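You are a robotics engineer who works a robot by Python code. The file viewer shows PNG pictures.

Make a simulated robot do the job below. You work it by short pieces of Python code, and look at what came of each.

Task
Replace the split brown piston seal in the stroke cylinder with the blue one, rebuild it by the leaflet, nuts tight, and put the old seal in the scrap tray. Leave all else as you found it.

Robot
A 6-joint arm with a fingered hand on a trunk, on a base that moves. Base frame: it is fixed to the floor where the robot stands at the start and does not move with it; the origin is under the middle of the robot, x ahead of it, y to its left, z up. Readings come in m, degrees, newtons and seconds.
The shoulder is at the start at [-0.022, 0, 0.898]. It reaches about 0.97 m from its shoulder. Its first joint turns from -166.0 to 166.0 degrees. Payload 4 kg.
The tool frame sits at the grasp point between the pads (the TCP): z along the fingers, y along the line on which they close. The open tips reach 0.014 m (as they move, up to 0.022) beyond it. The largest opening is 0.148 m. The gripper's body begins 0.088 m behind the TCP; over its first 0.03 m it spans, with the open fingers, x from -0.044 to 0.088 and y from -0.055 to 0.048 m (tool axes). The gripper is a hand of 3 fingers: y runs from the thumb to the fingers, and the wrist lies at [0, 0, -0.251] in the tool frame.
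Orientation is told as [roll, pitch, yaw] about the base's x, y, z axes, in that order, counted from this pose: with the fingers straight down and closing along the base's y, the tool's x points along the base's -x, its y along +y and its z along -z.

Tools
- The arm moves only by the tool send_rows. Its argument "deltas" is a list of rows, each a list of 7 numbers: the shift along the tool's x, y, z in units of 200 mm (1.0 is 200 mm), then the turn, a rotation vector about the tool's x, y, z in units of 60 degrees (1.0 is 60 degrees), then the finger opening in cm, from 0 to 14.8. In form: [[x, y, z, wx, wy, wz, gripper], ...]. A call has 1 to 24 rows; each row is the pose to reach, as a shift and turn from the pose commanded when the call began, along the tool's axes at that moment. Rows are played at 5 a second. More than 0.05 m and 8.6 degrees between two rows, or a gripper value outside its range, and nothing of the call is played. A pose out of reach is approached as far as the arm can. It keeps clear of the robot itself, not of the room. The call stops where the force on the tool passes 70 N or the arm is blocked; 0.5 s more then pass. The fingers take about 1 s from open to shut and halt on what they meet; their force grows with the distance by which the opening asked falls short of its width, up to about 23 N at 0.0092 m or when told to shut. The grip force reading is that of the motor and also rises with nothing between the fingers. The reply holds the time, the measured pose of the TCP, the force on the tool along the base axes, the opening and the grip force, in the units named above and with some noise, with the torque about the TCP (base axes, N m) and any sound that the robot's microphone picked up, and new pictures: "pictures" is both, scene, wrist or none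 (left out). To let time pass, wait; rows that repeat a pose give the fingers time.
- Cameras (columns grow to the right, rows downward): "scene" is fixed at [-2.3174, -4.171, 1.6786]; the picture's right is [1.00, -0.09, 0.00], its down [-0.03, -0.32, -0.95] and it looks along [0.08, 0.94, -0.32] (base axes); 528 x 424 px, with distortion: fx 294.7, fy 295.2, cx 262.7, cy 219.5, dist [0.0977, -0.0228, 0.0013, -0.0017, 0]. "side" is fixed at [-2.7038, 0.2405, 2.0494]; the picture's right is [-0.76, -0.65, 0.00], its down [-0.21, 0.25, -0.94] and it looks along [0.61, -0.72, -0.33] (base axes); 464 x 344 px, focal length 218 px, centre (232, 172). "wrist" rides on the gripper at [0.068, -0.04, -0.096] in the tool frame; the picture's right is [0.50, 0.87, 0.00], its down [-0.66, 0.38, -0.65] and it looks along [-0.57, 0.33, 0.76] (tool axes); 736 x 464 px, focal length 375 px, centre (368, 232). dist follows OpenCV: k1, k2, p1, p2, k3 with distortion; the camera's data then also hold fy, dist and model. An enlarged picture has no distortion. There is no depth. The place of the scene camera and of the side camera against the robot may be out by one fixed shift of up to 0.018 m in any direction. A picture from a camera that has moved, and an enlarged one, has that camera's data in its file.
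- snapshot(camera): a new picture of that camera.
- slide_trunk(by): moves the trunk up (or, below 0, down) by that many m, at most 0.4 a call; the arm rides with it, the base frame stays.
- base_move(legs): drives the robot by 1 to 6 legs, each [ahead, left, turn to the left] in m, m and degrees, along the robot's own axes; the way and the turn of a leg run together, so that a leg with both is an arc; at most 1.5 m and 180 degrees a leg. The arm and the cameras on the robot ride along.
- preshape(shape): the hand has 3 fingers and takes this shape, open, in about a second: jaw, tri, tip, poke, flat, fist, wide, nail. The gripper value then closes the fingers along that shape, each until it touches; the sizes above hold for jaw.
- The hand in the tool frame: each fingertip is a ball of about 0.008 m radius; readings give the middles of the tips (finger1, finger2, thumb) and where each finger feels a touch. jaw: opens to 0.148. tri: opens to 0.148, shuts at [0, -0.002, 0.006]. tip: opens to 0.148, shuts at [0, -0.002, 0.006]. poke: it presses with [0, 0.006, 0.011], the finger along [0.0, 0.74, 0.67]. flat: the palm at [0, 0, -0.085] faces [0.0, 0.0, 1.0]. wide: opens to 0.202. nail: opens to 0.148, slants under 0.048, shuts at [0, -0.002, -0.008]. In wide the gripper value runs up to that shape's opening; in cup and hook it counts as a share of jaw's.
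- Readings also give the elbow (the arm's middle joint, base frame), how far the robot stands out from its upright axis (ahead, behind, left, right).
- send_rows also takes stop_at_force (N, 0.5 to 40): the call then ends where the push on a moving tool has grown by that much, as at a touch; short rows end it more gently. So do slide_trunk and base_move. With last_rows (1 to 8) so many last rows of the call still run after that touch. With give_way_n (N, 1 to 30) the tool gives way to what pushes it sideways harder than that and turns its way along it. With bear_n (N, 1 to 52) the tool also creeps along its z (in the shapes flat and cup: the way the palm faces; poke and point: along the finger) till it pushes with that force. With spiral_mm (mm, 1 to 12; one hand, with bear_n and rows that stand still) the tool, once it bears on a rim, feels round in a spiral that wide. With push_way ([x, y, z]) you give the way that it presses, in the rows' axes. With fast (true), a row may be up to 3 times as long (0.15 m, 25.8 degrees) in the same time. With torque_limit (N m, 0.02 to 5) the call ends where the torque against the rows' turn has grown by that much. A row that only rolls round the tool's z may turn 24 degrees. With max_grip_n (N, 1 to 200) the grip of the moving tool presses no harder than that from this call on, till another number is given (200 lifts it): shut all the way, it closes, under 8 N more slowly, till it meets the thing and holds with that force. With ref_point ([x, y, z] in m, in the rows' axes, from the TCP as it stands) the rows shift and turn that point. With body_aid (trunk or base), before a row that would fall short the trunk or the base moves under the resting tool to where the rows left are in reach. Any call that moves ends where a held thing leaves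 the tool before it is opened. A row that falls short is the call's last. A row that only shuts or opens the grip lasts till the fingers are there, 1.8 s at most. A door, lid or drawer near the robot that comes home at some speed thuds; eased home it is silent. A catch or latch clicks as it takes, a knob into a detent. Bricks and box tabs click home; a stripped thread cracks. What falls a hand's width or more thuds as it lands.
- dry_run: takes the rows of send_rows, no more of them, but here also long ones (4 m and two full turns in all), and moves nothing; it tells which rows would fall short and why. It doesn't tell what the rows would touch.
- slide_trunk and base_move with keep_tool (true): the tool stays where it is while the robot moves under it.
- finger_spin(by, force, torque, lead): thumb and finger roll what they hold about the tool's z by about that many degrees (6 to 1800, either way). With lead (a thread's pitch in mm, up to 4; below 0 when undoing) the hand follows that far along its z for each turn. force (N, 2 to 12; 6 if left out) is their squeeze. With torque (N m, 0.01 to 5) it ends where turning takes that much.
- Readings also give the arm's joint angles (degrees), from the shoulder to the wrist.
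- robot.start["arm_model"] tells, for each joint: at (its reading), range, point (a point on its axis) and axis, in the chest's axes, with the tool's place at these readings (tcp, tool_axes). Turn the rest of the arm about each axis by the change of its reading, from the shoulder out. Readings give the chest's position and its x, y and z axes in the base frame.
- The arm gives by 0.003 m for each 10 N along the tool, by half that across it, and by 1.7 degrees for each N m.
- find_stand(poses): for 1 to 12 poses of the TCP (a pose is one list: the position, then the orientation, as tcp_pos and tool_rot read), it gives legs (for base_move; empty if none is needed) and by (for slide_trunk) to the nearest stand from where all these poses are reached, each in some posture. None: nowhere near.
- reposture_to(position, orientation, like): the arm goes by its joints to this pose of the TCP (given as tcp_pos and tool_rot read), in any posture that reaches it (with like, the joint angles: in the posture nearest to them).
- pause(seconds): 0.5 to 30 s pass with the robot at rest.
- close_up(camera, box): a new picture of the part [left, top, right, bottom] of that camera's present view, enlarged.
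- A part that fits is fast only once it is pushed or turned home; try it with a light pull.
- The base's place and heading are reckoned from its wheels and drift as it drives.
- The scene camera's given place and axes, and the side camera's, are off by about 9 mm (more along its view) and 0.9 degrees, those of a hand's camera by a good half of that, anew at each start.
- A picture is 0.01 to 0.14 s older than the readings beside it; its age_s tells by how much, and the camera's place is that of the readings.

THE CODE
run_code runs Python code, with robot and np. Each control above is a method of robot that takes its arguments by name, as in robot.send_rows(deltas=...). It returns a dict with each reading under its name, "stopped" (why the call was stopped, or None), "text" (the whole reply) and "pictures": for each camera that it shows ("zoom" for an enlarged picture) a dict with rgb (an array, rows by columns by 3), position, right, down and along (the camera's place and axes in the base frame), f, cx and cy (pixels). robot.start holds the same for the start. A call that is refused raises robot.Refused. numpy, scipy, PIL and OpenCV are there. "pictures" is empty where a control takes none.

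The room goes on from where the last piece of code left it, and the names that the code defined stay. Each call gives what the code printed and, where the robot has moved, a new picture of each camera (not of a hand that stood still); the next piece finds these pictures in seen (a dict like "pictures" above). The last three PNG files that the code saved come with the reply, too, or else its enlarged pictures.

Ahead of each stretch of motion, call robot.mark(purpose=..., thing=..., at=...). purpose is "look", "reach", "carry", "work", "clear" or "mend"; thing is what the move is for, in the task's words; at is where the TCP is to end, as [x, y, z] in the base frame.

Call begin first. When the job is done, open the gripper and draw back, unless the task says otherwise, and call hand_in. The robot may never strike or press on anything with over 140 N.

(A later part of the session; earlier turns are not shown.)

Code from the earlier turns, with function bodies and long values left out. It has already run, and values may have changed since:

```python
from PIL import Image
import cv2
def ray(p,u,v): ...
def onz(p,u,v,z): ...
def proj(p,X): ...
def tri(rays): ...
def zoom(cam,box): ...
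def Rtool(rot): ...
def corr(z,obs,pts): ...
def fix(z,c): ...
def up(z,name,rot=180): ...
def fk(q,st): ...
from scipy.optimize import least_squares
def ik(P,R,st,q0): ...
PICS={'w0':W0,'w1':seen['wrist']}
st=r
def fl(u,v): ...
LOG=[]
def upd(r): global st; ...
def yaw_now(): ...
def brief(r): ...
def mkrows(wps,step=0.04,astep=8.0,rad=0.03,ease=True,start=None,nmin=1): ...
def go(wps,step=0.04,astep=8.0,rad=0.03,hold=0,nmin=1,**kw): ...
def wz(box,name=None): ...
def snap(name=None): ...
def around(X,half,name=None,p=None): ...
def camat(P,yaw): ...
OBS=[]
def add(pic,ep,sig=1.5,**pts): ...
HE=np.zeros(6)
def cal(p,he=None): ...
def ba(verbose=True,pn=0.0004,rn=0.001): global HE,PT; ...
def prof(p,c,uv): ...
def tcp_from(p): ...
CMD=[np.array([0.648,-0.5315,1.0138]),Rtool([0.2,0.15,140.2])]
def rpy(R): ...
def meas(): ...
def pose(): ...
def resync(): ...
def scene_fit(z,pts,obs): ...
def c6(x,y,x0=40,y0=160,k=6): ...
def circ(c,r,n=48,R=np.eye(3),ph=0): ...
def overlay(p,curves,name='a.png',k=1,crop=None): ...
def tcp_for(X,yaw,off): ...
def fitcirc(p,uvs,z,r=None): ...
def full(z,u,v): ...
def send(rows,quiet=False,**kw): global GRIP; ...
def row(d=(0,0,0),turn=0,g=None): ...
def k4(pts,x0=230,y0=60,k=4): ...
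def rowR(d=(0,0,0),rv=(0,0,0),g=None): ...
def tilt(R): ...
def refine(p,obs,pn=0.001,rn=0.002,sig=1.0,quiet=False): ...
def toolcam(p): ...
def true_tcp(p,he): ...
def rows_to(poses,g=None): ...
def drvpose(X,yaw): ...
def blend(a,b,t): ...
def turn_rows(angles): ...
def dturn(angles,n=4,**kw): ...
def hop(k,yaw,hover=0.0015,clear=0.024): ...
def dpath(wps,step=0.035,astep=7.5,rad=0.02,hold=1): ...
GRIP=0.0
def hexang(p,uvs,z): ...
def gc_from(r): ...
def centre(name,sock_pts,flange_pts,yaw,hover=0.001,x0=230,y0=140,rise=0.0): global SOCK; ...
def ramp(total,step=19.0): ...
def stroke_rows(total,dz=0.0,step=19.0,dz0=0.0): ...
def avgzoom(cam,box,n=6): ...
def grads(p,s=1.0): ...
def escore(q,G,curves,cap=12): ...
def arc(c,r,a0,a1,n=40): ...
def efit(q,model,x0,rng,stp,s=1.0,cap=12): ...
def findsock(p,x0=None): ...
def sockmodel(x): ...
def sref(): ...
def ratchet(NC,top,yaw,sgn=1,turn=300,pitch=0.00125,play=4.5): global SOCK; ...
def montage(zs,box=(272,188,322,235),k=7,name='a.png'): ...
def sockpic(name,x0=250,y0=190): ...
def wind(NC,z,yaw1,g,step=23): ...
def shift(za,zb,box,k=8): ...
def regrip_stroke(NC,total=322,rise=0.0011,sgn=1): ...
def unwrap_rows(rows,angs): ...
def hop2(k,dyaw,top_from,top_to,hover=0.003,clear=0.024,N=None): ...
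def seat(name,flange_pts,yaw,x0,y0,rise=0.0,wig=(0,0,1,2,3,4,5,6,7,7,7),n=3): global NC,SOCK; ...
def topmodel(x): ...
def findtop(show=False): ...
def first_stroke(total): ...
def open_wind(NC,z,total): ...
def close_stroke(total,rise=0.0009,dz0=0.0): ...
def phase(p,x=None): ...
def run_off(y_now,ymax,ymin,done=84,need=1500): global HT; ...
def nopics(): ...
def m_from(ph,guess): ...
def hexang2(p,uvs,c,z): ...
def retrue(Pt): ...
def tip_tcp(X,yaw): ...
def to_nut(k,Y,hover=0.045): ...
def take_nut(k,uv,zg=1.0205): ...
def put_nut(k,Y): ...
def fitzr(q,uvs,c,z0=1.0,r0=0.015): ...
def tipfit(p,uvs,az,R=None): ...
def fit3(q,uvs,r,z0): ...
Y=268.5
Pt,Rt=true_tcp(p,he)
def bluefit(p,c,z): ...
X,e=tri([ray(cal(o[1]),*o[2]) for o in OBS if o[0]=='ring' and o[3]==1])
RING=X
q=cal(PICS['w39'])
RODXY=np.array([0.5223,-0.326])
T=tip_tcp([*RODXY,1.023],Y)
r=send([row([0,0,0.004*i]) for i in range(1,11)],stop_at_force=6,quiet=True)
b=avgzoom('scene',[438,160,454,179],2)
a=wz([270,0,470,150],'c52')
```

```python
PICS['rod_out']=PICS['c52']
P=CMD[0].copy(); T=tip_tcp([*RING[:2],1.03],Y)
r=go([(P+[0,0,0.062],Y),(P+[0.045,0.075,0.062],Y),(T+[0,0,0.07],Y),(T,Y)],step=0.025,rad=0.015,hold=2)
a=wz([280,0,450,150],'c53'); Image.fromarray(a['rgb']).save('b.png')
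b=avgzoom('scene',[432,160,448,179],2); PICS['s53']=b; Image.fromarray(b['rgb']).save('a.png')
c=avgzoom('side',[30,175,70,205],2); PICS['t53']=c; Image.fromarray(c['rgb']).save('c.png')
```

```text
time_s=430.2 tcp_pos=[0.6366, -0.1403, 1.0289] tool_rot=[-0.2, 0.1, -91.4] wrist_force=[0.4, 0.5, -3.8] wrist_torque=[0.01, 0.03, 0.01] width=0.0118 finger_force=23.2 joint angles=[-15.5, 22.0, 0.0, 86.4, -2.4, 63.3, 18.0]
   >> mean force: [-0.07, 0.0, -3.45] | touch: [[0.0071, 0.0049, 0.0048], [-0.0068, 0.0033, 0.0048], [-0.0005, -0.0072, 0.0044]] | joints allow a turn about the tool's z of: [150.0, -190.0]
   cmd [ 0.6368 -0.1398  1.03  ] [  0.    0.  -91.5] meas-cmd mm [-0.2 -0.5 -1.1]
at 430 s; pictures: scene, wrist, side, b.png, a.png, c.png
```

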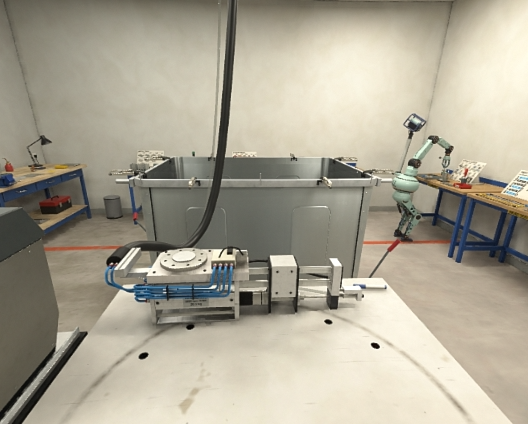

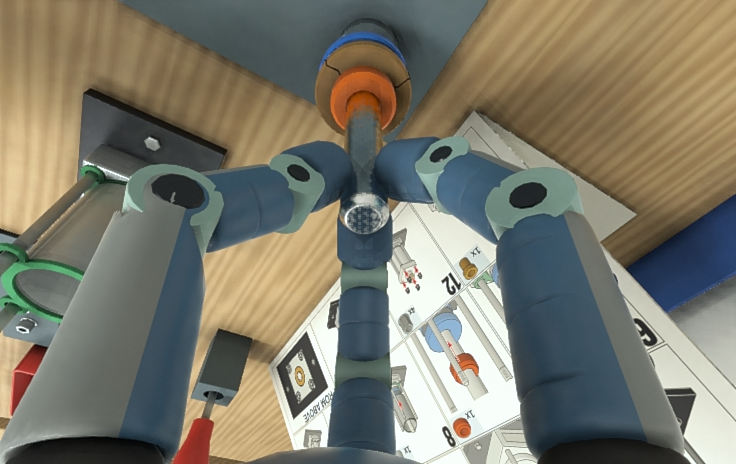

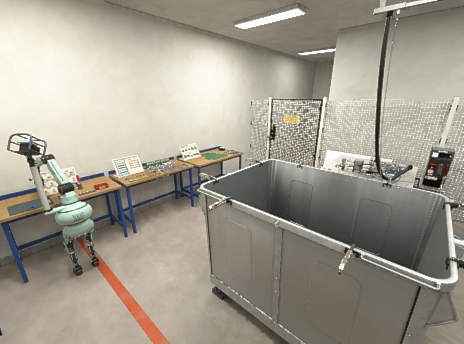

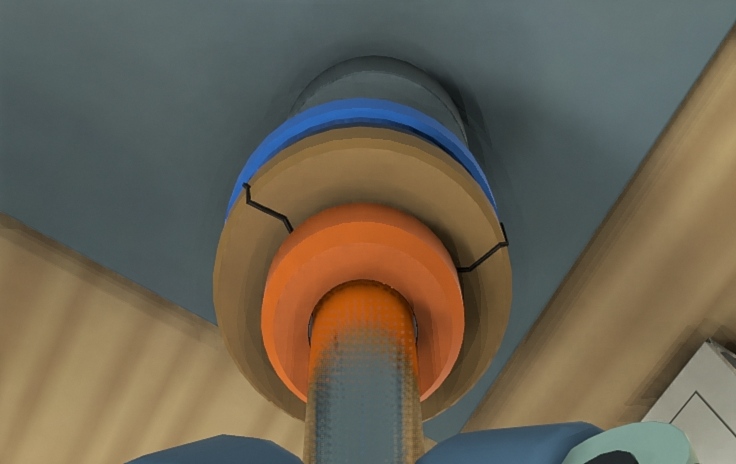

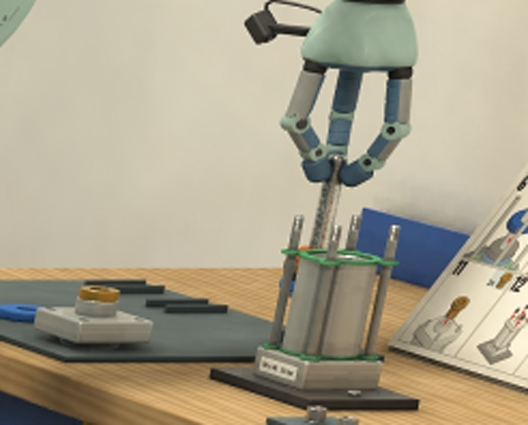

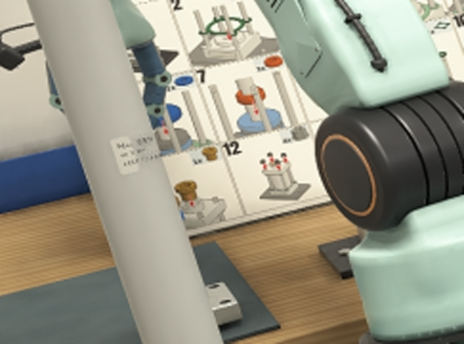

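```python
p=PICS['c53']; tc=toolcam(p); q=cal(p); Pt,Rt=true_tcp(p,HE)
print('ring top',fitcirc(q,[(305,106),(325,84),(350,73),(378,70),(410,78),(438,97),(460,128)],0.8759,0.0201),'ring base',fitcirc(q,[(295,105),(318,75),(345,60),(375,55),(410,63),(440,83)],0.8615,0.0201))
seal=[(213,285),(222,235),(250,190),(300,152),(360,137),(420,150),(470,185),(502,240),(512,290),(500,350),(470,392),(225,345),(255,390)]
bump=[(261,315),(275,272),(310,237),(360,221),(415,237),(452,277),(464,320),(452,365),(275,365)]
def fit3(q,uvs,r,z0):
    o=least_squares(lambda x:np.linalg.norm(np.array([onz(q,*uv,x[2]) for uv in uvs])[:,:2]-x[:2],axis=1)-r,[0,0,z0]); return o.x.round(4),round(float(np.abs(o.fun).max()),5)
print('seal',fit3(tc,seal,0.0245,0.09))
for z in(0.088,0.091,0.094): print(z,fitcirc(tc,seal,z))
for z in(0.076,0.079,0.082): print(z,'bump',fitcirc(tc,bump,z),'hole',fitcirc(tc,[(308,330),(318,300),(340,284),(362,279),(388,285),(410,303),(419,330)],z))
print('blue',[fitcirc(tc,[(232,195),(250,160),(290,120),(330,103),(365,98),(405,104),(445,125),(480,170)],z,0.0245) for z in(0.114,0.117)])
z=wz([320,180,410,250],'d53'); Image.fromarray(z['rgb']).save('a.png'); print(Pt,rpy(Rt))
```

```text
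ring top (array([ 0.6369, -0.1374]), 0.0006192535068534864) ring base (array([ 0.6371, -0.1374]), 0.00019114221205057333)
seal (array([-0.0011, -0.0007,  0.0927]), 0.00028)
0.088 (array([ 0.0005, -0.0016,  0.0239]), 0.0002748736020965828)
0.091 (array([-0.0005, -0.001 ,  0.0243]), 0.0002793559668836411)
0.094 (array([-0.0015, -0.0005,  0.0247]), 0.0002838383350394075)
0.076 bump (array([ 0.0013, -0.0018,  0.0152]), 0.00022127073885132471) hole (array([ 0.0001, -0.001 ,  0.0085]), 0.00010633877170250147)
0.079 bump (array([ 0.0002, -0.0012,  0.0155]), 0.00022513078799933292) hole (array([-0.0011, -0.0004,  0.0087]), 0.00010819384612082913)
0.082 bump (array([-0.0009, -0.0007,  0.0158]), 0.00022899084920615168) hole (array([-0.0022,  0.0002,  0.0088]), 0.00011004892843882556)
blue [(array([-0.0006, -0.0011]), 0.00041903525668434555), (array([-0.0012, -0.0009]), 0.00026510873948386304)]
[ 0.637  -0.1379  1.0295] [ -0.2034   0.1092 -91.3134]
at 430 s; pictures: a.png
```

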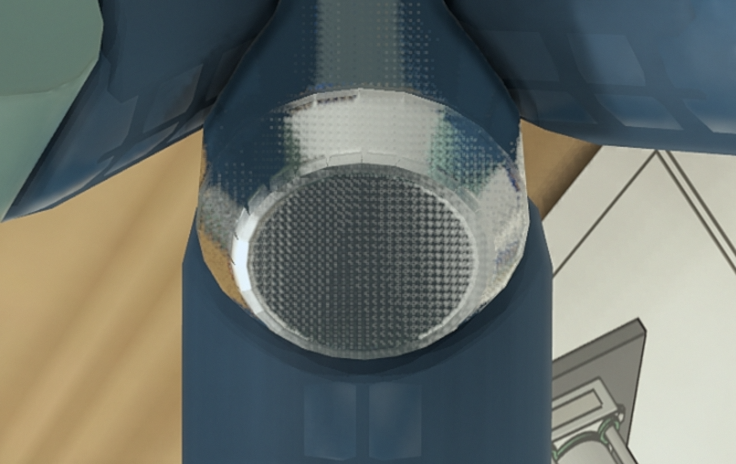

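```python
off=(Pt+Rt@np.array([-0.0007,-0.0008,0.135]))[:2]-np.array([0.637,-0.1374]); print(off)
d=np.r_[-off,0]
rows=[row(d+[0,0,-0.004*i]) for i in range(1,11)]
r=send(rows,stop_at_force=4)
a=wz([280,0,450,150],'c54'); Image.fromarray(a['rgb']).save('b.png')
```

```text
[-0.0013 -0.0009]
time_s=432.7 tcp_pos=[0.6381, -0.1401, 0.9991] tool_rot=[-0.2, 0.1, -91.4] wrist_force=[-0.6, 0.3, -2.5] wrist_torque=[0.0, -0.02, 0.02] width=0.0119 finger_force=23.2 joint angles=[-15.4, 24.1, 0.0, 88.4, -2.5, 59.2, 18.1]
   >> touch: [[0.0071, 0.0057, 0.0052], [-0.0075, 0.0042, 0.0056], [-0.0003, -0.0071, 0.0056]] | joints allow a turn about the tool's z of: [150.0, -190.0] | stopped in row 10: the force on the tool changed by as much as was asked; the commanded pose now lies on the row's line, as far along as the tool got
   STOPPED stopped in row 10: the force on the tool changed by as much as was asked; the commanded pose now lies on the row's line, as far along as the tool got
   cmd [ 0.638  -0.1388  0.999 ] [  0.    0.  -91.5] meas-cmd mm [ 0.1 -1.3  0.1]
at 433 s; pictures: scene, wrist, side, b.png
```

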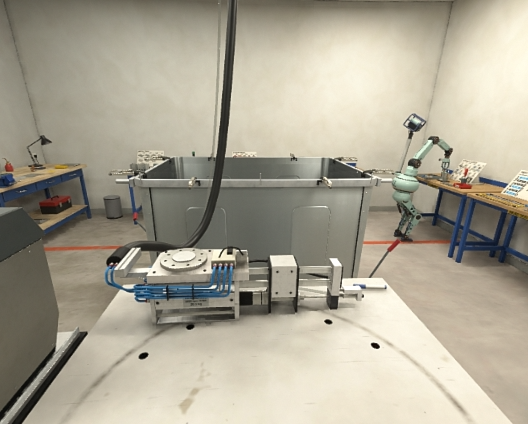

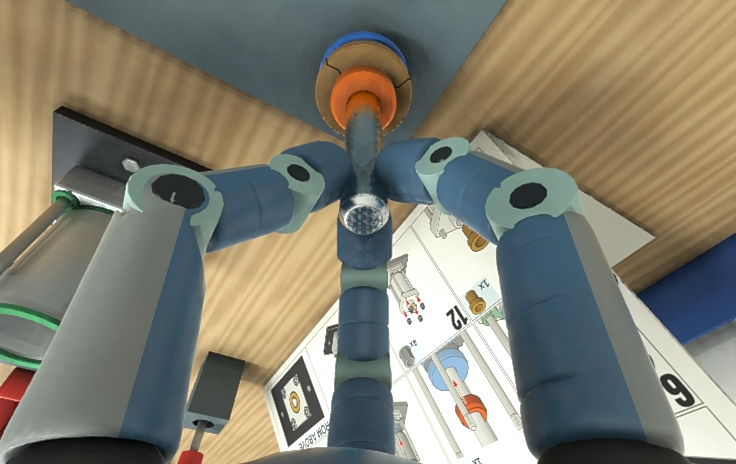

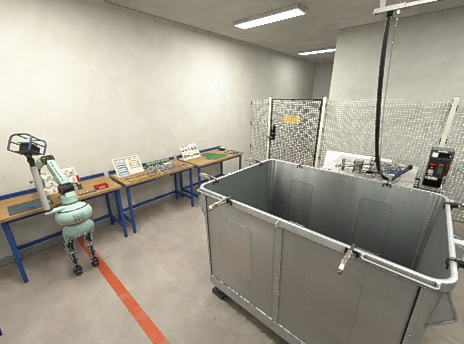

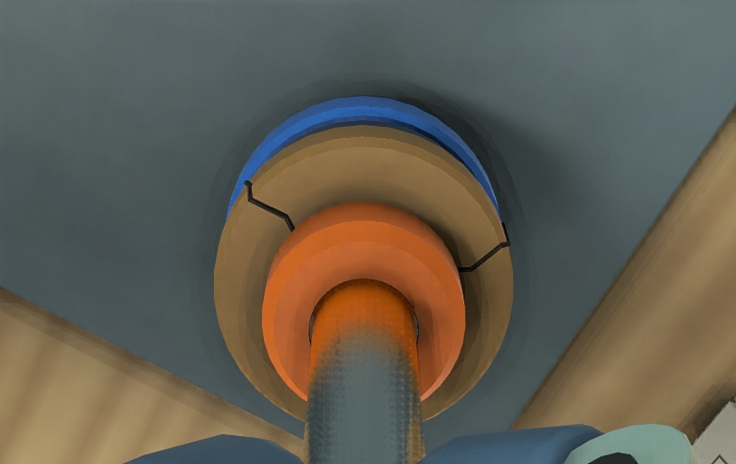

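```python
for l in LOG:
    if 397<l['time_s']<399.9: print(l['time_s'],l['tcp_pos'],l['wrist_force'],l['width'])
ROD_STAND=CMD[0].copy()
r=send([row([0,0,-0.001]),row([0,0,-0.001],g=3.5)],quiet=True)
robot.mark(purpose='reach',thing='orange bumper',at=[CMD[0][0],CMD[0][1],0.9275])
r=go([([CMD[0][0],CMD[0][1],0.945],None,4.4)],step=0.015,hold=1)
a=wz([250,60,480,260],'c55'); Image.fromarray(a['rgb']).save('a.png')
```

```text
397.8 [0.5221, -0.3267, 1.0244] [-0.3, -0.1, 0.2] 0.0434
398.8 [0.5229, -0.3255, 1.0283] [-0.3, 3.8, 11.8] 0.0244
399.8 [0.5227, -0.3266, 1.0323] [-0.2, 0.6, 3.8] 0.0231
time_s=435.3 tcp_pos=[0.6372, -0.1398, 0.9431] tool_rot=[-0.2, 0.1, -91.4] wrist_force=[0.4, 0.6, 1.0] wrist_torque=[0.04, -0.03, -0.04] width=0.0435 finger_force=0.1 joint angles=[-15.2, 28.1, 0.0, 91.4, -2.7, 52.2, 18.3]
   >> joints allow a turn about the tool's z of: [150.0, -190.0]
   cmd [ 0.638  -0.1388  0.945 ] [  0.    0.  -91.5] meas-cmd mm [-0.8 -1.  -1.9]
at 435 s; pictures: scene, wrist, side, a.png
```

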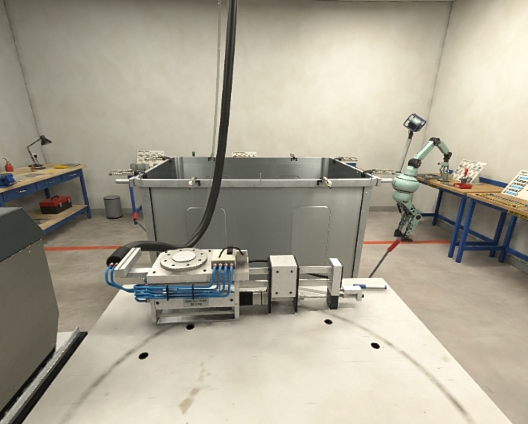

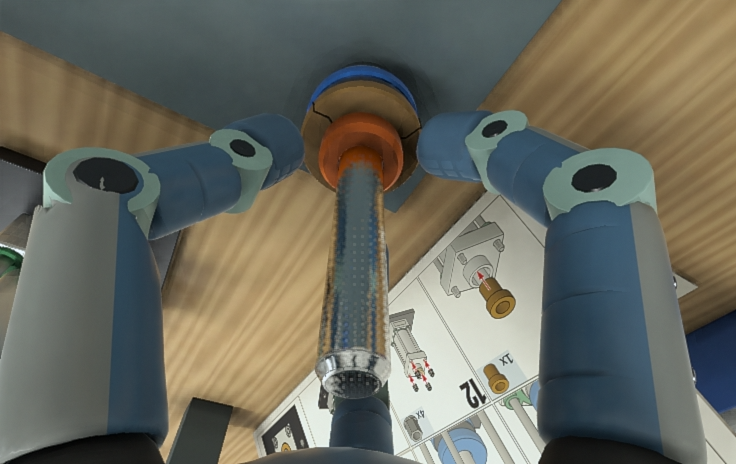

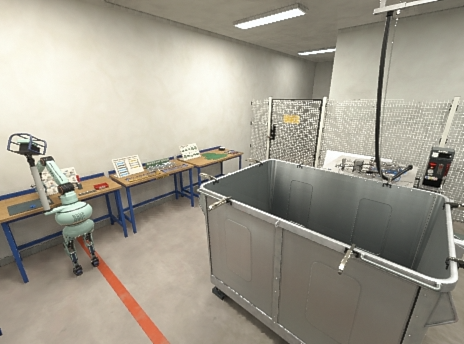

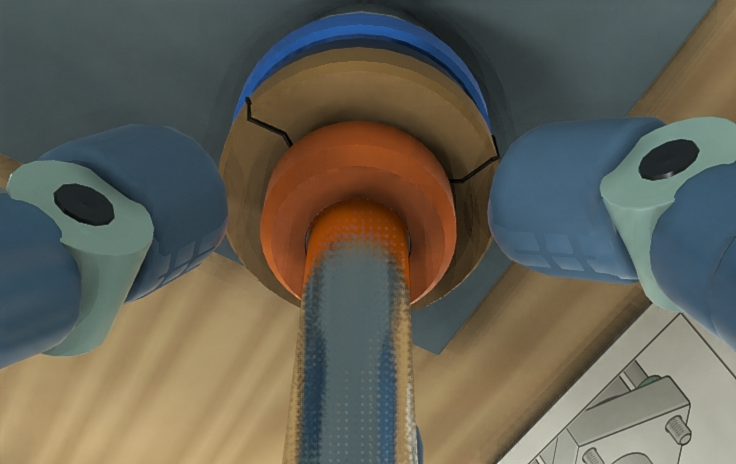

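```python
import inspect
print(CMD, GRIP)
print(st['text'])
p=snap('now56')
from PIL import Image
Image.fromarray(p['rgb']).save('now56.png')
```

```text
[array([ 0.638 , -0.1388,  0.945 ]), array([[ 0.0262,  0.9997,  0.    ],
       [ 0.9997, -0.0262,  0.    ],
       [-0.    , -0.    , -1.    ]])] 4.4
time_s: 435.3
tcp_pos: [0.6372, -0.1398, 0.9431]
tool_rot: [-0.2, 0.1, -91.4]
wrist_force: [0.4, 0.6, 1.0]
wrist_torque: [0.04, -0.03, -0.04]
width: 0.0435
finger_force: 0.1
shape: tip
fingertips: [[0.0261, 0.0147, 0.0061], [-0.0256, 0.015, 0.0059], [-0.0002, -0.0305, 0.0061]]
joint angles: [-15.2, 28.1, 0.0, 91.4, -2.7, 52.2, 18.3]
elbow: [0.3549, -0.2242, 1.3773]
joints allow a turn about the tool's z of: [150.0, -190.0]
trunk travel left (down, up): [-0.251, 0.066]
robot x, y, heading: [0.1382, -0.2801, 0.3]
stands out: [0.556, 0.292, 0.365, 0.26]
chest position: [0.0776, -0.2806, 1.1041]
chest axes: [[0.9882, 0.0029, -0.1533], [-0.0029, 1.0, 0.0], [0.1533, 0.0005, 0.9882]]
at 435 s; pictures: now56.png
```

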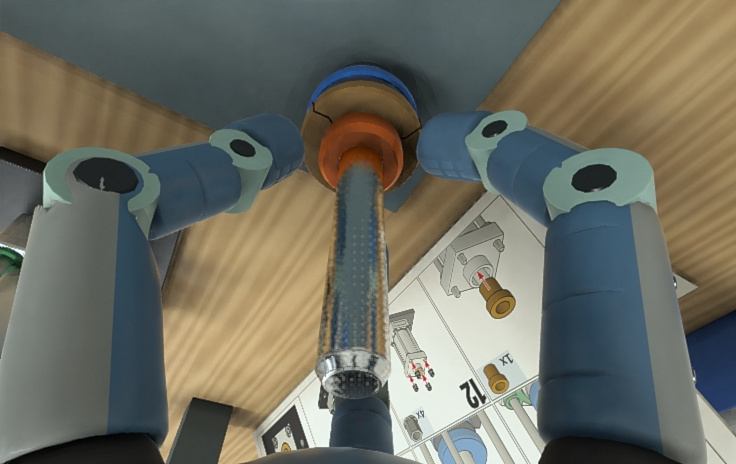

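```python
print(LOG[-1].keys())
seenk=set()
for L in LOG:
    ft=L.get('fingertips'); 
    if ft is None: continue
    k=(L.get('shape'),round(L.get('width',0),2))
    if k in seenk: continue
    seenk.add(k); print(L.get('time_s'),L.get('shape'),L.get('width'),L.get('finger_force'),ft)
print(robot.start['text'][:1500])
z=wz([260,40,470,210],'z56'); Image.fromarray(z['rgb']).save('z56.png')
```

```text
dict_keys(['stopped', 'text', 'time_s', 'tcp_pos', 'tool_rot', 'wrist_force', 'wrist_torque', 'width', 'finger_force', 'shape', 'fingertips', 'joint angles', 'elbow', "joints allow a turn about the tool's z of", 'trunk travel left (down, up)', 'robot x, y, heading', 'stands out', 'chest position', 'chest axes', 'cmd'])
10.0 jaw 0.1478 0.1 [[0.0708, 0.0413, 0.0066], [-0.0714, 0.041, 0.0068], [-0.0004, -0.0814, 0.0061]]
11.6 jaw 0.1232 0.1 [[0.0537, 0.0307, 0.0082], [-0.0542, 0.0309, 0.008], [0.0, -0.0654, 0.0078]]
13.4 jaw 0.0558 0.0 [[0.0292, 0.0165, 0.0056], [-0.0286, 0.0167, 0.0064], [0.0011, -0.0371, 0.0061]]
14.9 jaw 0.0277 19.9 [[0.0158, 0.0089, 0.0052], [-0.0171, 0.0086, 0.0048], [0.0003, -0.022, 0.0048]]
28.8 jaw 0.0244 22.7 [[0.0145, 0.0083, 0.0049], [-0.0114, 0.0097, 0.0043], [0.0005, -0.0179, 0.0047]]
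75.2 tip 0.1372 0.0 [[0.0664, 0.0394, 0.0083], [-0.065, 0.0377, 0.0074], [0.0002, -0.0794, 0.0074]]
78.0 tip 0.0299 0.1 [[0.0145, 0.0089, 0.0039], [-0.0143, 0.0082, 0.0043], [0.0001, -0.0208, 0.004]]
80.7 tip 0.0232 0.1 [[0.0162, 0.0105, 0.0066], [-0.0177, 0.0099, 0.006], [-0.0006, -0.0198, 0.0061]]
106.5 tip 0.0 9.2 [[-0.001, 0.0066, 0.0039], [-0.0056, -0.0004, 0.0054], [-0.0003, -0.0065, 0.0076]]
107.9 tip 0.0596 0.0 [[0.0332, 0.0193, 0.0057], [-0.0333, 0.0187, 0.006], [0.0006, -0.0382, 0.0061]]
113.1 tip 0.0498 0.2 [[0.0277, 0.0156, 0.0049], [-0.0271, 0.0163, 0.0051], [0.0003, -0.0324, 0.0069]]
148.9 tip 0.041 0.2 [[0.0244, 0.0143, 0.0067], [-0.0237, 0.0138, 0.0047], [0.0007, -0.0276, 0.0065]]
350.6 tip 0.0117 5.8 [[0.0109, 0.0066, 0.0055], [-0.0102, 0.0061, 0.0048], [-0.0002, -0.0129, 0.005]]
401.1 tip 0.096 0.0 [[0.0485, 0.0274, 0.0066], [-0.0489, 0.0279, 0.0058], [-0.0004, -0.0569, 0.006]]
403.9 tip 0.0721 16.1 [[0.0398, 0.0226, 0.0062], [-0.0399, 0.0212, 0.0061], [-0.0005, -0.041, 0.0045]]
417.0 tip 0.0839 0.1 [[0.044, 0.0249, 0.0062], [-0.0428, 0.0251, 0.0063], [0.0002, -0.0498, 0.0062]]
time_s: 0.0
tcp_pos: [0.0355, -0.3087, 1.133]
tool_rot: [0.0, 0.0, 0.1]
wrist_force: [-0.8, 0.9, 0.1]
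wrist_torque: [-0.01, 0.01, -0.02]
width: 0.1478
finger_force: 0.0
shape: jaw
fingertips: [[0.0708, 0.0413, 0.0066], [-0.0714, 0.041, 0.0068], [-0.0004, -0.0814, 0.0061]]
joint angles: [100.6, -8.2, 0.0, 86.2, 13.8, 104.1, 172.5]
elbow: [0.0691, 0.0136, 1.2613]
trunk travel left (down, up): [-0.054, 0.263]
robot x, y, heading: [-0.0008, -0.002, -0.1]
stands out: [0.26, 0.315, 0.365, 0.4]
chest position: [-0.0509, 0.0011, 0.9058]
chest axes: [[0.972, 0.0, -0.2348], [0.0, 1.0, 0.0], [0.2348, 0.0, 0.972]]
at 435 s; pictures: z56.png
```

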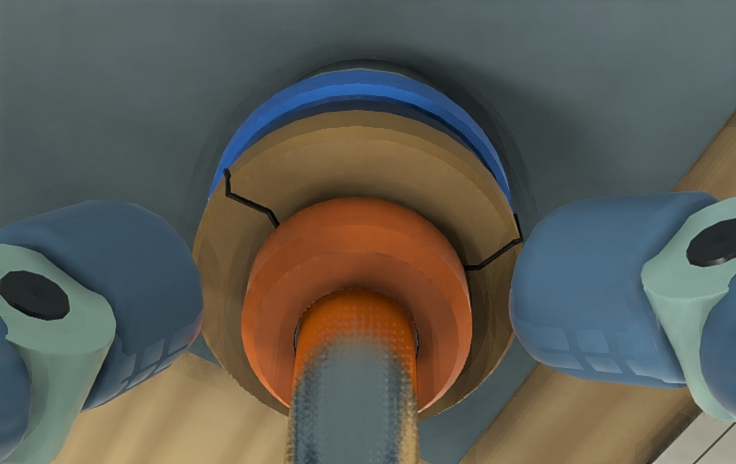

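```python
robot.mark(purpose='reach',thing='orange bumper',at=[0.638,-0.1388,0.927])
rows=[row((0,0,-0.005),g=4.0),row((0,0,-0.009),g=3.7),row((0,0,-0.012),g=3.7),row((0,0,-0.0145),g=3.7),row((0,0,-0.017),g=3.7),row((0,0,-0.0185),g=3.7),row((0,0,-0.020),g=3.7)]
r=send(rows,stop_at_force=2.5)
print(r['fingertips'])
p=snap('w57'); Image.fromarray(p['rgb']).save('w57.png')
z=wz([260,20,480,200],'z57'); Image.fromarray(z['rgb']).save('z57.png')
```

```text
time_s=437.1 tcp_pos=[0.6376, -0.1397, 0.9236] tool_rot=[-0.2, 0.1, -91.4] wrist_force=[-1.1, 0.7, 0.7] wrist_torque=[0.0, -0.02, 0.01] width=0.0373 finger_force=0.0 joint angles=[-15.1, 29.6, 0.0, 92.3, -2.7, 49.7, 18.3]
   >> joints allow a turn about the tool's z of: [150.0, -190.0]
   cmd [ 0.638  -0.1388  0.925 ] [  0.    0.  -91.5] meas-cmd mm [-0.4 -0.9 -1.4]
[[0.0223, 0.0134, 0.0059], [-0.0231, 0.0124, 0.0061], [0.0003, -0.0271, 0.0065]]
at 437 s; pictures: scene, wrist, side, w57.png, z57.png
```

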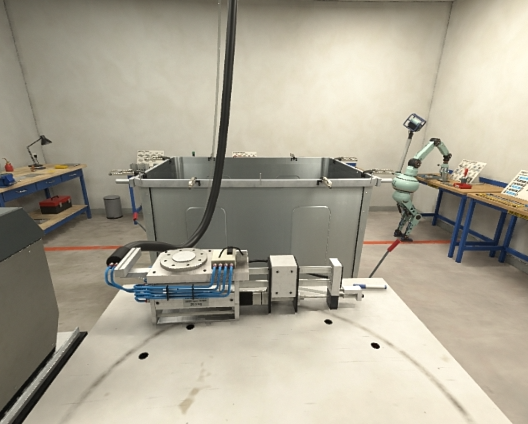

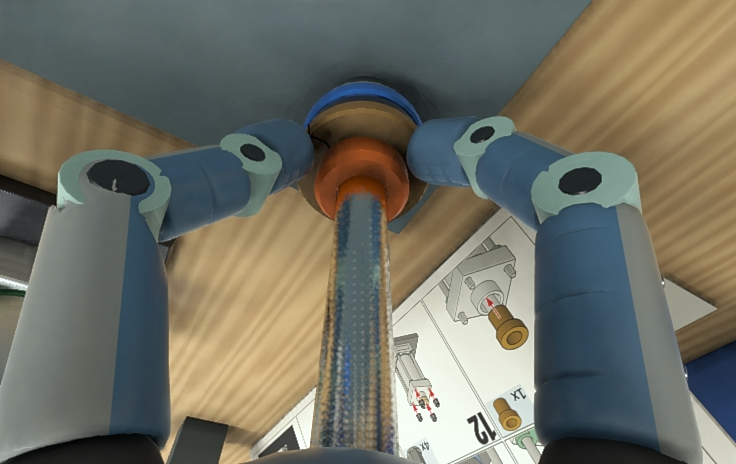

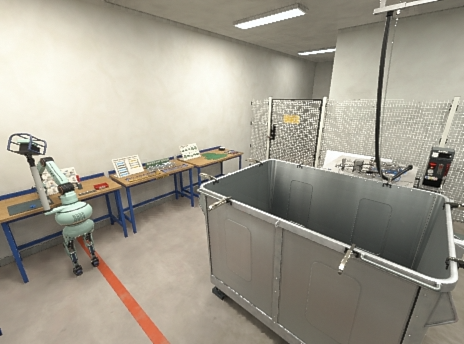

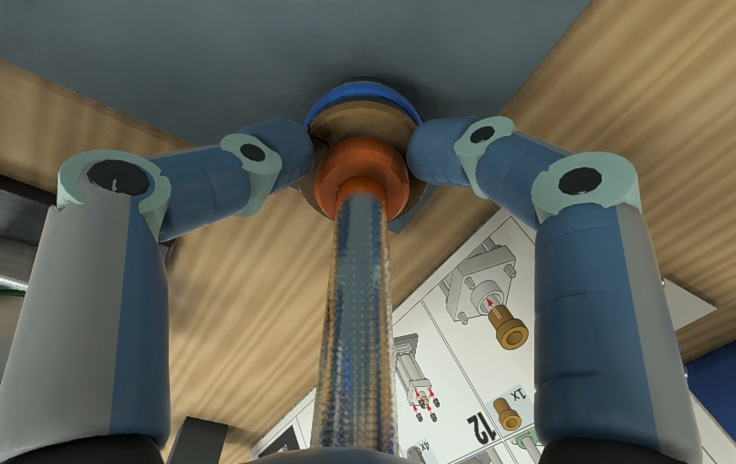

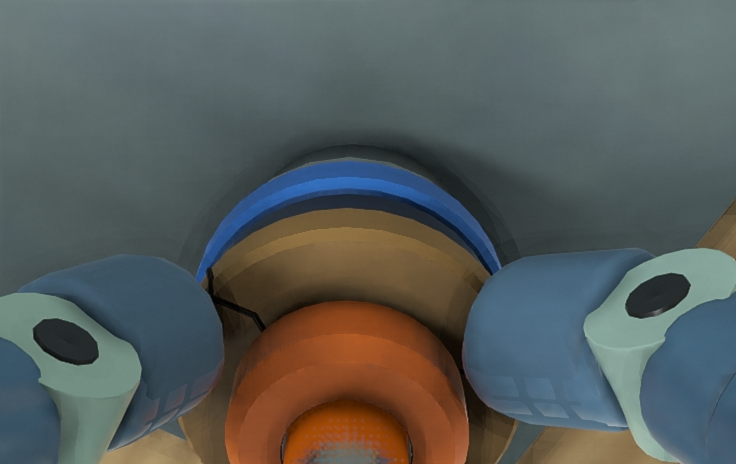

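```python
rows=[row((0,0,-0.0015*(i+1))) for i in range(6)]
r=send(rows,stop_at_force=2.5)
print(r['text'])
p=snap('w58'); 
z=wz([260,40,480,220],'z58'); Image.fromarray(z['rgb']).save('z58.png')
```

```text
time_s=438.2 tcp_pos=[0.6377, -0.1396, 0.9231] tool_rot=[-0.2, 0.2, -91.4] wrist_force=[-0.1, 0.0, 1.6] wrist_torque=[0.0, -0.04, 0.01] width=0.037 finger_force=0.2 joint angles=[-15.1, 29.7, 0.0, 92.3, -2.7, 49.6, 18.3]
   >> touch: [[0.0199, 0.0119, 0.0135], -, -] | joints allow a turn about the tool's z of: [150.0, -190.0] | stopped in row 3: the force on the tool changed by as much as was asked; the commanded pose now lies on the row's line, as far along as the tool got
   STOPPED stopped in row 3: the force on the tool changed by as much as was asked; the commanded pose now lies on the row's line, as far along as the tool got
   cmd [ 0.638  -0.1388  0.9231] [  0.    0.  -91.5] meas-cmd mm [-0.3 -0.8 -0. ]
time_s: 438.2
tcp_pos: [0.6377, -0.1396, 0.9231]
tool_rot: [-0.2, 0.2, -91.4]
wrist_force: [-0.1, 0.0, 1.6]
wrist_torque: [0.0, -0.04, 0.01]
width: 0.037
finger_force: 0.2
shape: tip
fingertips: [[0.0235, 0.0132, 0.0052], [-0.0231, 0.0124, 0.0061], [0.0003, -0.0271, 0.0065]]
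touch: [[0.0199, 0.0119, 0.0135], -, -]
joint angles: [-15.1, 29.7, 0.0, 92.3, -2.7, 49.6, 18.3]
elbow: [0.3616, -0.2252, 1.3713]
joints allow a turn about the tool's z of: [150.0, -190.0]
trunk travel left (down, up): [-0.251, 0.066]
robot x, y, heading: [0.1382, -0.2801, 0.3]
stands out: [0.556, 0.292, 0.365, 0.26]
chest position: [0.0775, -0.2806, 1.1041]
chest axes: [[0.9882, 0.0029, -0.1532], [-0.0029, 1.0, 0.0], [0.1532, 0.0004, 0.9882]]
stopped in row 3: the force on the tool changed by as much as was asked; the commanded pose now lies on the row's line, as far along as the tool got
at 438 s; pictures: scene, wrist, side, z58.png
```

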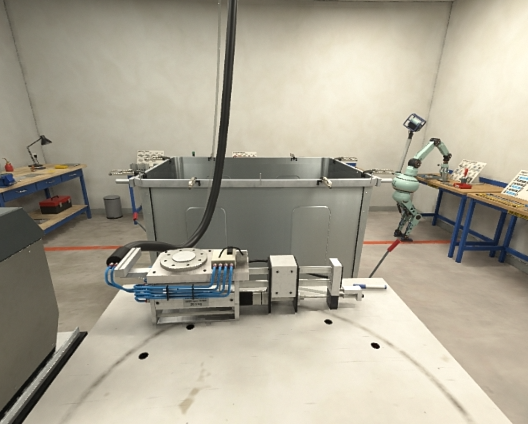

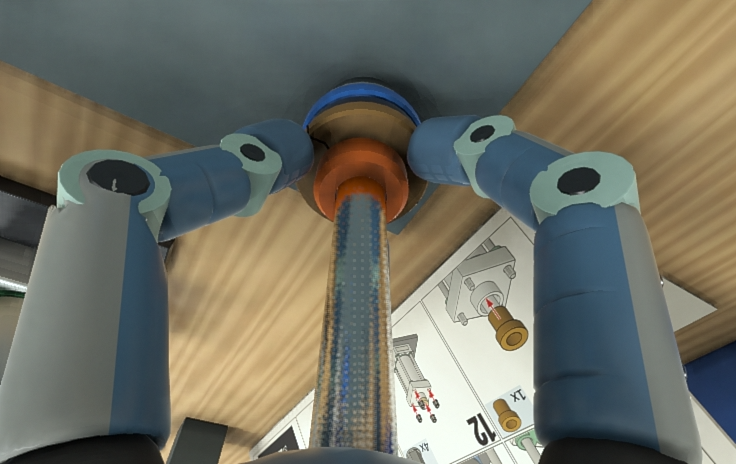

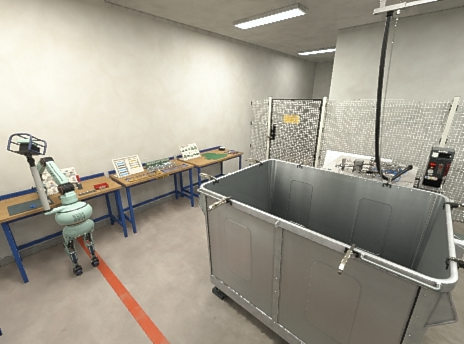

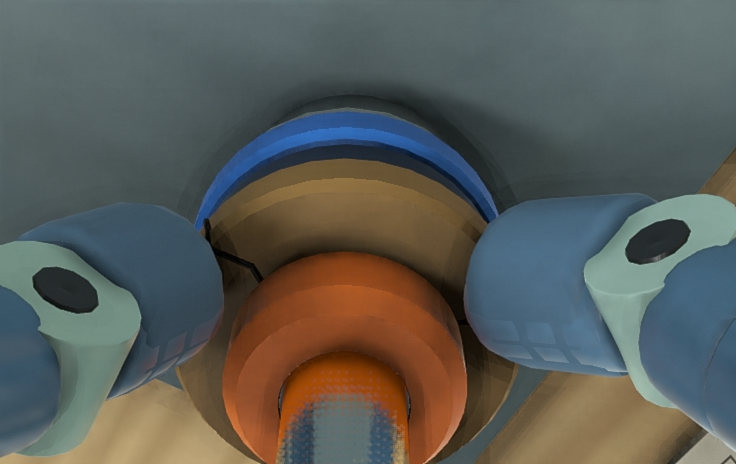

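```python
robot.mark(purpose='reach',thing='orange bumper',at=[0.638,-0.1388,0.924])
rows=[row((0,0,0.0008),g=3.3),row((0,0,0.0008),g=2.2),row((0,0,0.0008),g=2.2)]
r=send(rows,max_grip_n=7)
print(r['fingertips'])
p=snap('w59'); 
z=wz([260,40,480,220],'z59'); Image.fromarray(z['rgb']).save('z59.png')
```

```text
time_s=439.0 tcp_pos=[0.638, -0.1396, 0.9252] tool_rot=[-0.1, 0.1, -91.4] wrist_force=[1.1, 0.8, 1.9] wrist_torque=[0.02, -0.03, 0.01] width=0.0339 finger_force=5.0 joint angles=[-15.1, 29.6, 0.0, 92.2, -2.8, 49.7, 18.3]
   >> mean force: [1.85, 0.47, 2.06] | touch: [[0.0187, 0.0112, 0.0148], [-0.0198, 0.0098, 0.0143], [-0.0029, -0.0204, 0.0098]] | joints allow a turn about the tool's z of: [150.0, -190.0]
   cmd [ 0.638  -0.1388  0.9239] [  0.    0.  -91.5] meas-cmd mm [-0.  -0.8  1.3]
[[0.0204, 0.0124, 0.0064], [-0.0198, 0.0124, 0.0051], [0.0004, -0.022, 0.0048]]
at 439 s; pictures: scene, wrist, side, z59.png
```

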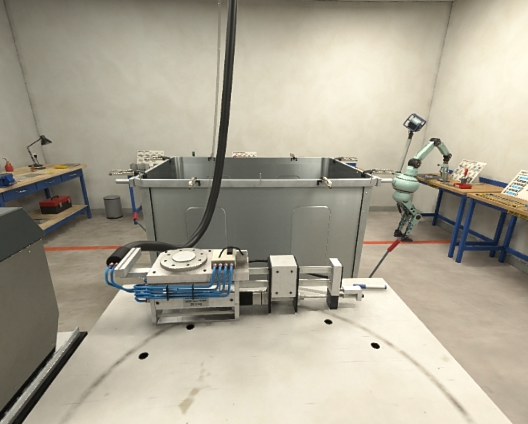

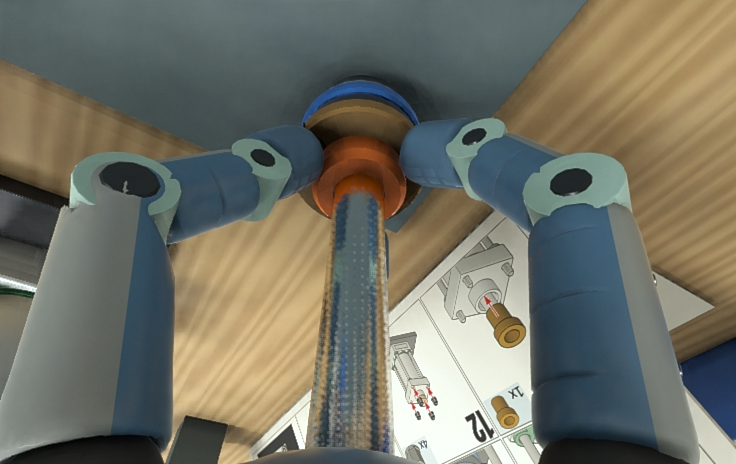

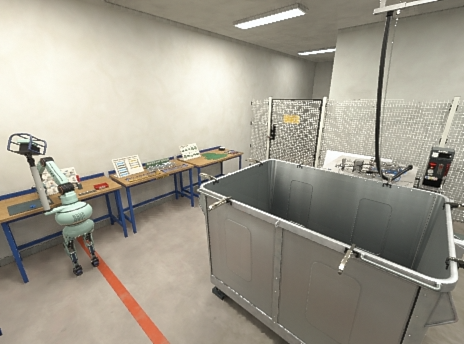

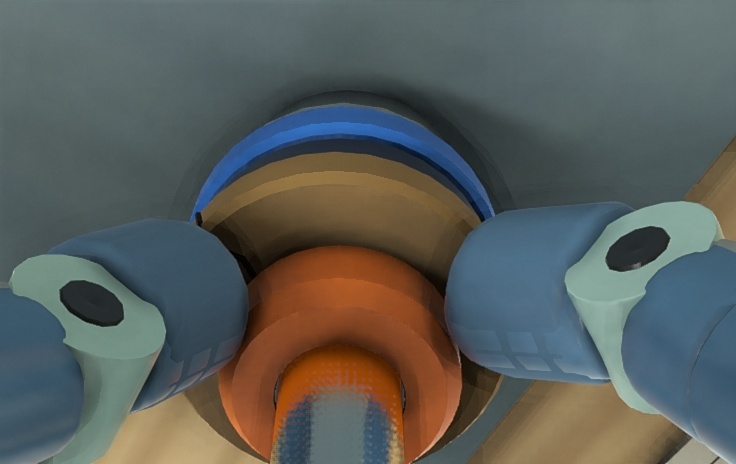

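```python
robot.mark(purpose='carry',thing='orange bumper',at=[0.555,-0.06,0.882])
rows=[row((0,0,0.0006)),row((0,0,0.0012)),row((0,0,0.002)),row((0,0,0.004)),row((0,0,0.008)),row((0,0,0.014))]
r=send(rows)
print(r['fingertips'])
p=snap('w60'); 
z=wz([260,40,480,220],'z60'); Image.fromarray(z['rgb']).save('z60.png')
```

```text
time_s=440.8 tcp_pos=[0.6376, -0.1396, 0.9382] tool_rot=[-0.2, 0.1, -91.4] wrist_force=[1.6, 0.1, -3.1] wrist_torque=[0.03, 0.03, 0.01] width=0.0296 finger_force=6.9 joint angles=[-15.2, 28.4, 0.0, 91.8, -2.7, 51.5, 18.3]
   >> touch: [[0.0142, 0.0059, 0.0061], [-0.0137, 0.0061, 0.0067], [-0.0002, -0.0169, 0.006]] | joints allow a turn about the tool's z of: [150.0, -190.0]
   cmd [ 0.638  -0.1388  0.9379] [  0.    0.  -91.5] meas-cmd mm [-0.4 -0.8  0.3]
[[0.018, 0.0102, 0.0061], [-0.0176, 0.0106, 0.0052], [0.0001, -0.0214, 0.0051]]
at 441 s; pictures: scene, wrist, side, z60.png
```

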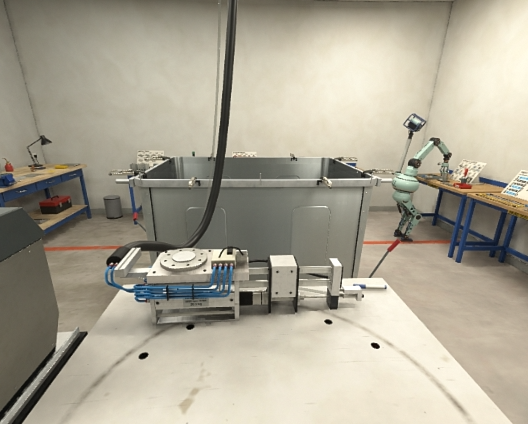

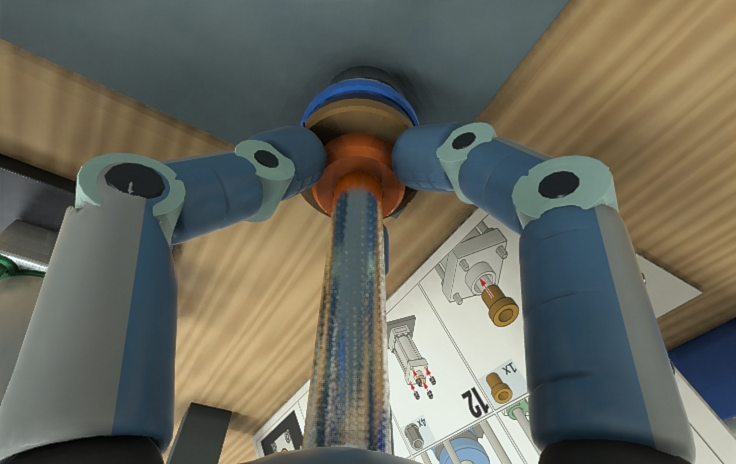

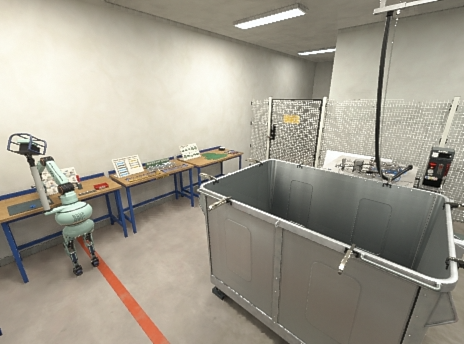

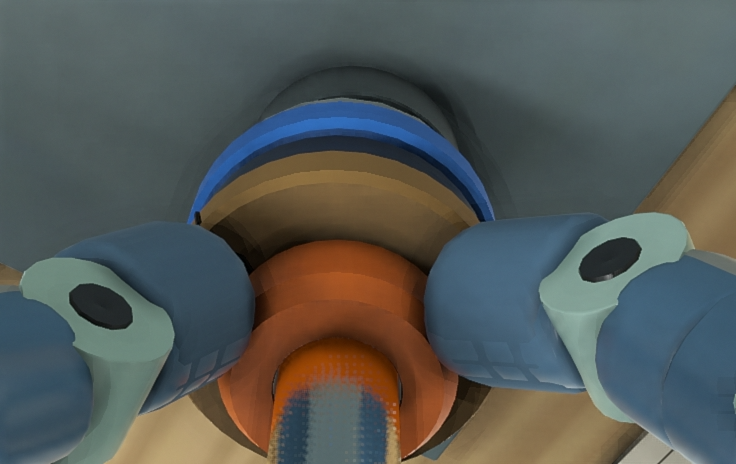

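```python
r=upd(robot.pause(seconds=0.8)); print(r['text'])
p=snap('w61')
z=wz([300,50,420,126],'z61'); Image.fromarray(z['rgb']).save('z61.png')
z=wz([300,125,420,225],'z61b'); Image.fromarray(z['rgb']).save('z61b.png')
for L in LOG[-22:]: print(L['time_s'],L['tcp_pos'],L['wrist_force'],L.get('mean force'),L['width'])
```

```text
time_s: 441.6
tcp_pos: [0.6377, -0.1396, 0.938]
tool_rot: [-0.2, 0.1, -91.4]
wrist_force: [-0.1, 0.7, -3.6]
mean force: [-0.01, -0.12, -3.7]
wrist_torque: [-0.02, -0.02, -0.02]
width: 0.0296
finger_force: 7.1
shape: tip
fingertips: [[0.018, 0.0102, 0.0061], [-0.0176, 0.0106, 0.0052], [0.0001, -0.0214, 0.0051]]
touch: [[0.0136, 0.0056, 0.0055], [-0.0144, 0.0061, 0.0065], [0.0002, -0.016, 0.0061]]
joint angles: [-15.2, 28.4, 0.0, 91.8, -2.7, 51.5, 18.3]
elbow: [0.3581, -0.2272, 1.3789]
trunk travel left (down, up): [-0.251, 0.066]
robot x, y, heading: [0.1382, -0.2801, 0.3]
stands out: [0.555, 0.292, 0.365, 0.26]
chest position: [0.0778, -0.2805, 1.1041]
chest axes: [[0.9881, 0.0029, -0.1535], [-0.0029, 1.0, -0.0001], [0.1535, 0.0005, 0.9881]]
401.1 [0.523, -0.3269, 1.0359] [-0.3, 0.2, 0.1] None 0.096
402.3 [0.5228, -0.3267, 0.9948] [1.1, 0.2, 0.3] None 0.0961
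403.9 [0.5231, -0.3268, 0.9948] [1.2, -0.4, -0.2] [0.66, -0.01, 0.07] 0.0721
407.9 [0.5234, -0.3267, 1.0628] [0.0, -1.3, -3.2] None 0.0714
410.6 [0.4437, -0.1252, 0.8915] [-0.2, -0.1, -4.3] None 0.0714
412.0 [0.4423, -0.1253, 0.8865] [0.0, 0.4, -1.5] None 0.0715
412.8 [0.4423, -0.1253, 0.8864] [0.2, -0.2, -1.3] [0.04, -0.24, -0.78] 0.0713
414.1 [0.4428, -0.1259, 0.8857] [-0.5, -0.2, 0.3] [-0.07, -0.08, 0.52] 0.0972
417.0 [0.5229, -0.3271, 1.0595] [0.7, 0.6, 0.5] None 0.0839
418.7 [0.5224, -0.3264, 1.0226] [0.0, 0.3, 0.5] None 0.0295
420.6 [0.5223, -0.3262, 1.0212] [-0.6, -0.3, -0.6] [0.08, -0.13, 0.19] 0.0118
424.1 [0.5235, -0.3262, 1.0706] [0.2, -0.1, -3.0] None 0.0118
426.5 [0.5243, -0.3271, 1.1106] [0.2, -0.2, -3.4] None 0.0118
430.2 [0.6366, -0.1403, 1.0289] [0.4, 0.5, -3.8] [-0.07, 0.0, -3.45] 0.0118
432.7 [0.6381, -0.1401, 0.9991] [-0.6, 0.3, -2.5] None 0.0119
434.0 [0.6375, -0.1407, 0.9958] [-0.5, 0.1, 0.0] None 0.0363
435.3 [0.6372, -0.1398, 0.9431] [0.4, 0.6, 1.0] None 0.0435
437.1 [0.6376, -0.1397, 0.9236] [-1.1, 0.7, 0.7] None 0.0373
438.2 [0.6377, -0.1396, 0.9231] [-0.1, 0.0, 1.6] None 0.037
439.0 [0.638, -0.1396, 0.9252] [1.1, 0.8, 1.9] [1.85, 0.47, 2.06] 0.0339
440.8 [0.6376, -0.1396, 0.9382] [1.6, 0.1, -3.1] None 0.0296
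441.6 [0.6377, -0.1396, 0.938] [-0.1, 0.7, -3.6] [-0.01, -0.12, -3.7] 0.0296
at 442 s; pictures: scene, wrist, side, z61.png, z61b.png
```

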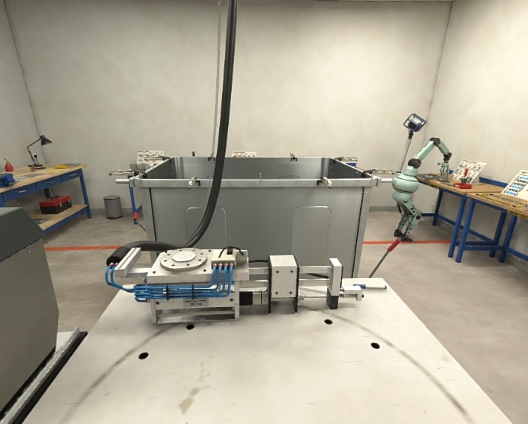

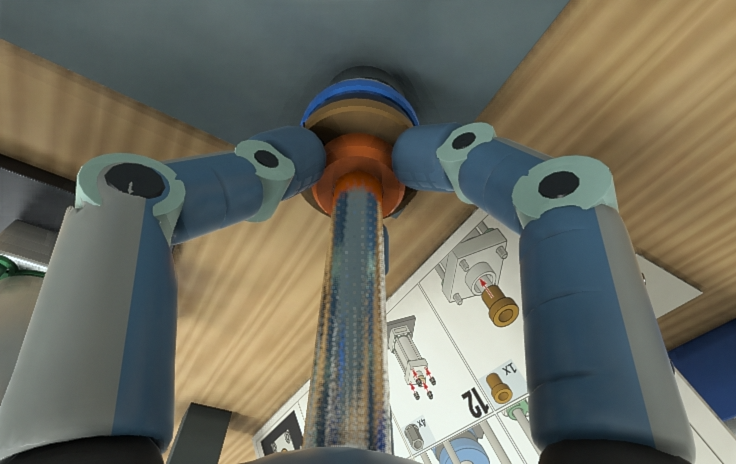

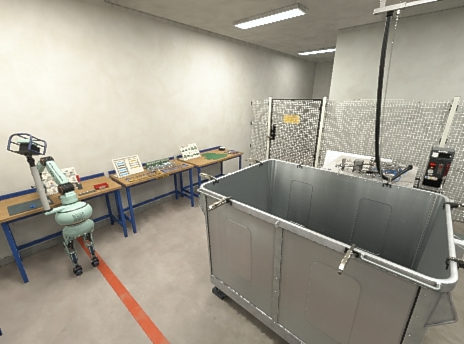

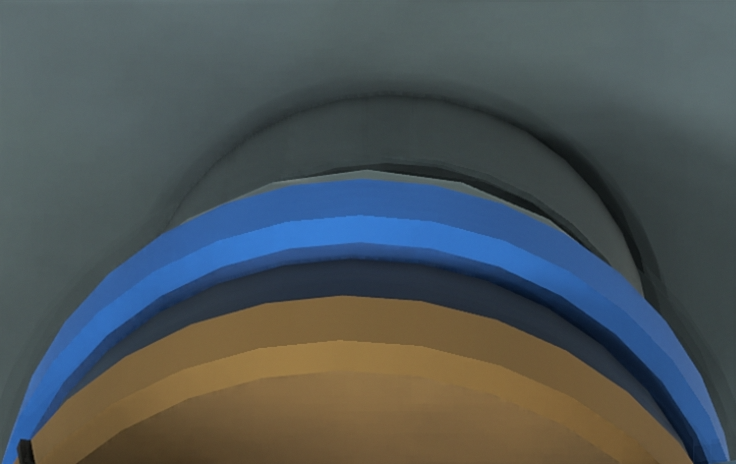

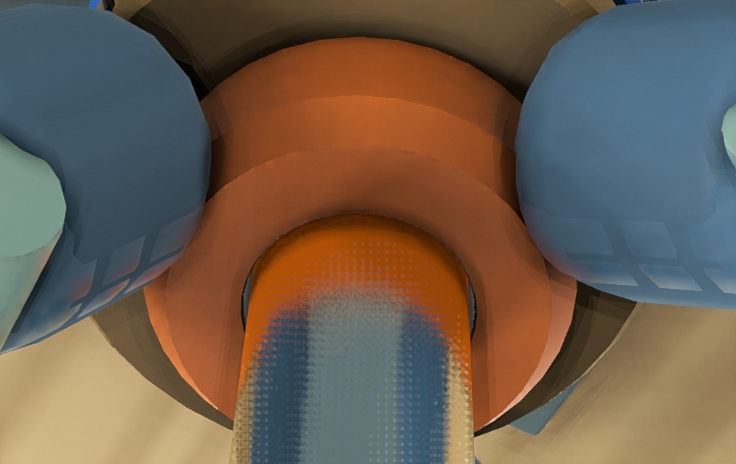

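```python
robot.mark(purpose='mend',thing='piston rod back into its stand',at=[0.638,-0.1388,0.927])
rows=[row((0,0,-d)) for d in (0.002,0.004,0.006,0.008,0.010,0.011,0.011,0.011)]
r=send(rows,stop_at_force=2.5)
print(r['fingertips'])
p=snap('w62')
z=wz([260,40,480,220],'z62'); Image.fromarray(z['rgb']).save('z62.png')
```

```text
time_s=443.4 tcp_pos=[0.6367, -0.1394, 0.9262] tool_rot=[-0.2, 0.1, -91.4] wrist_force=[-0.6, 0.3, -3.8] wrist_torque=[-0.04, -0.03, 0.01] width=0.0297 finger_force=7.2 joint angles=[-15.1, 29.5, 0.0, 92.1, -2.7, 50.1, 18.3]
   >> mean force: [0.33, -0.21, -3.48] | touch: [[0.0143, 0.005, 0.0059], [-0.0138, 0.0052, 0.0062], [-0.0002, -0.0164, 0.0056]] | joints allow a turn about the tool's z of: [150.0, -190.0]
   cmd [ 0.638  -0.1388  0.9269] [  0.    0.  -91.5] meas-cmd mm [-1.3 -0.6 -0.7]
[[0.0181, 0.0091, 0.005], [-0.0176, 0.0106, 0.0052], [0.0001, -0.0214, 0.0051]]
at 443 s; pictures: scene, wrist, side, z62.png
```

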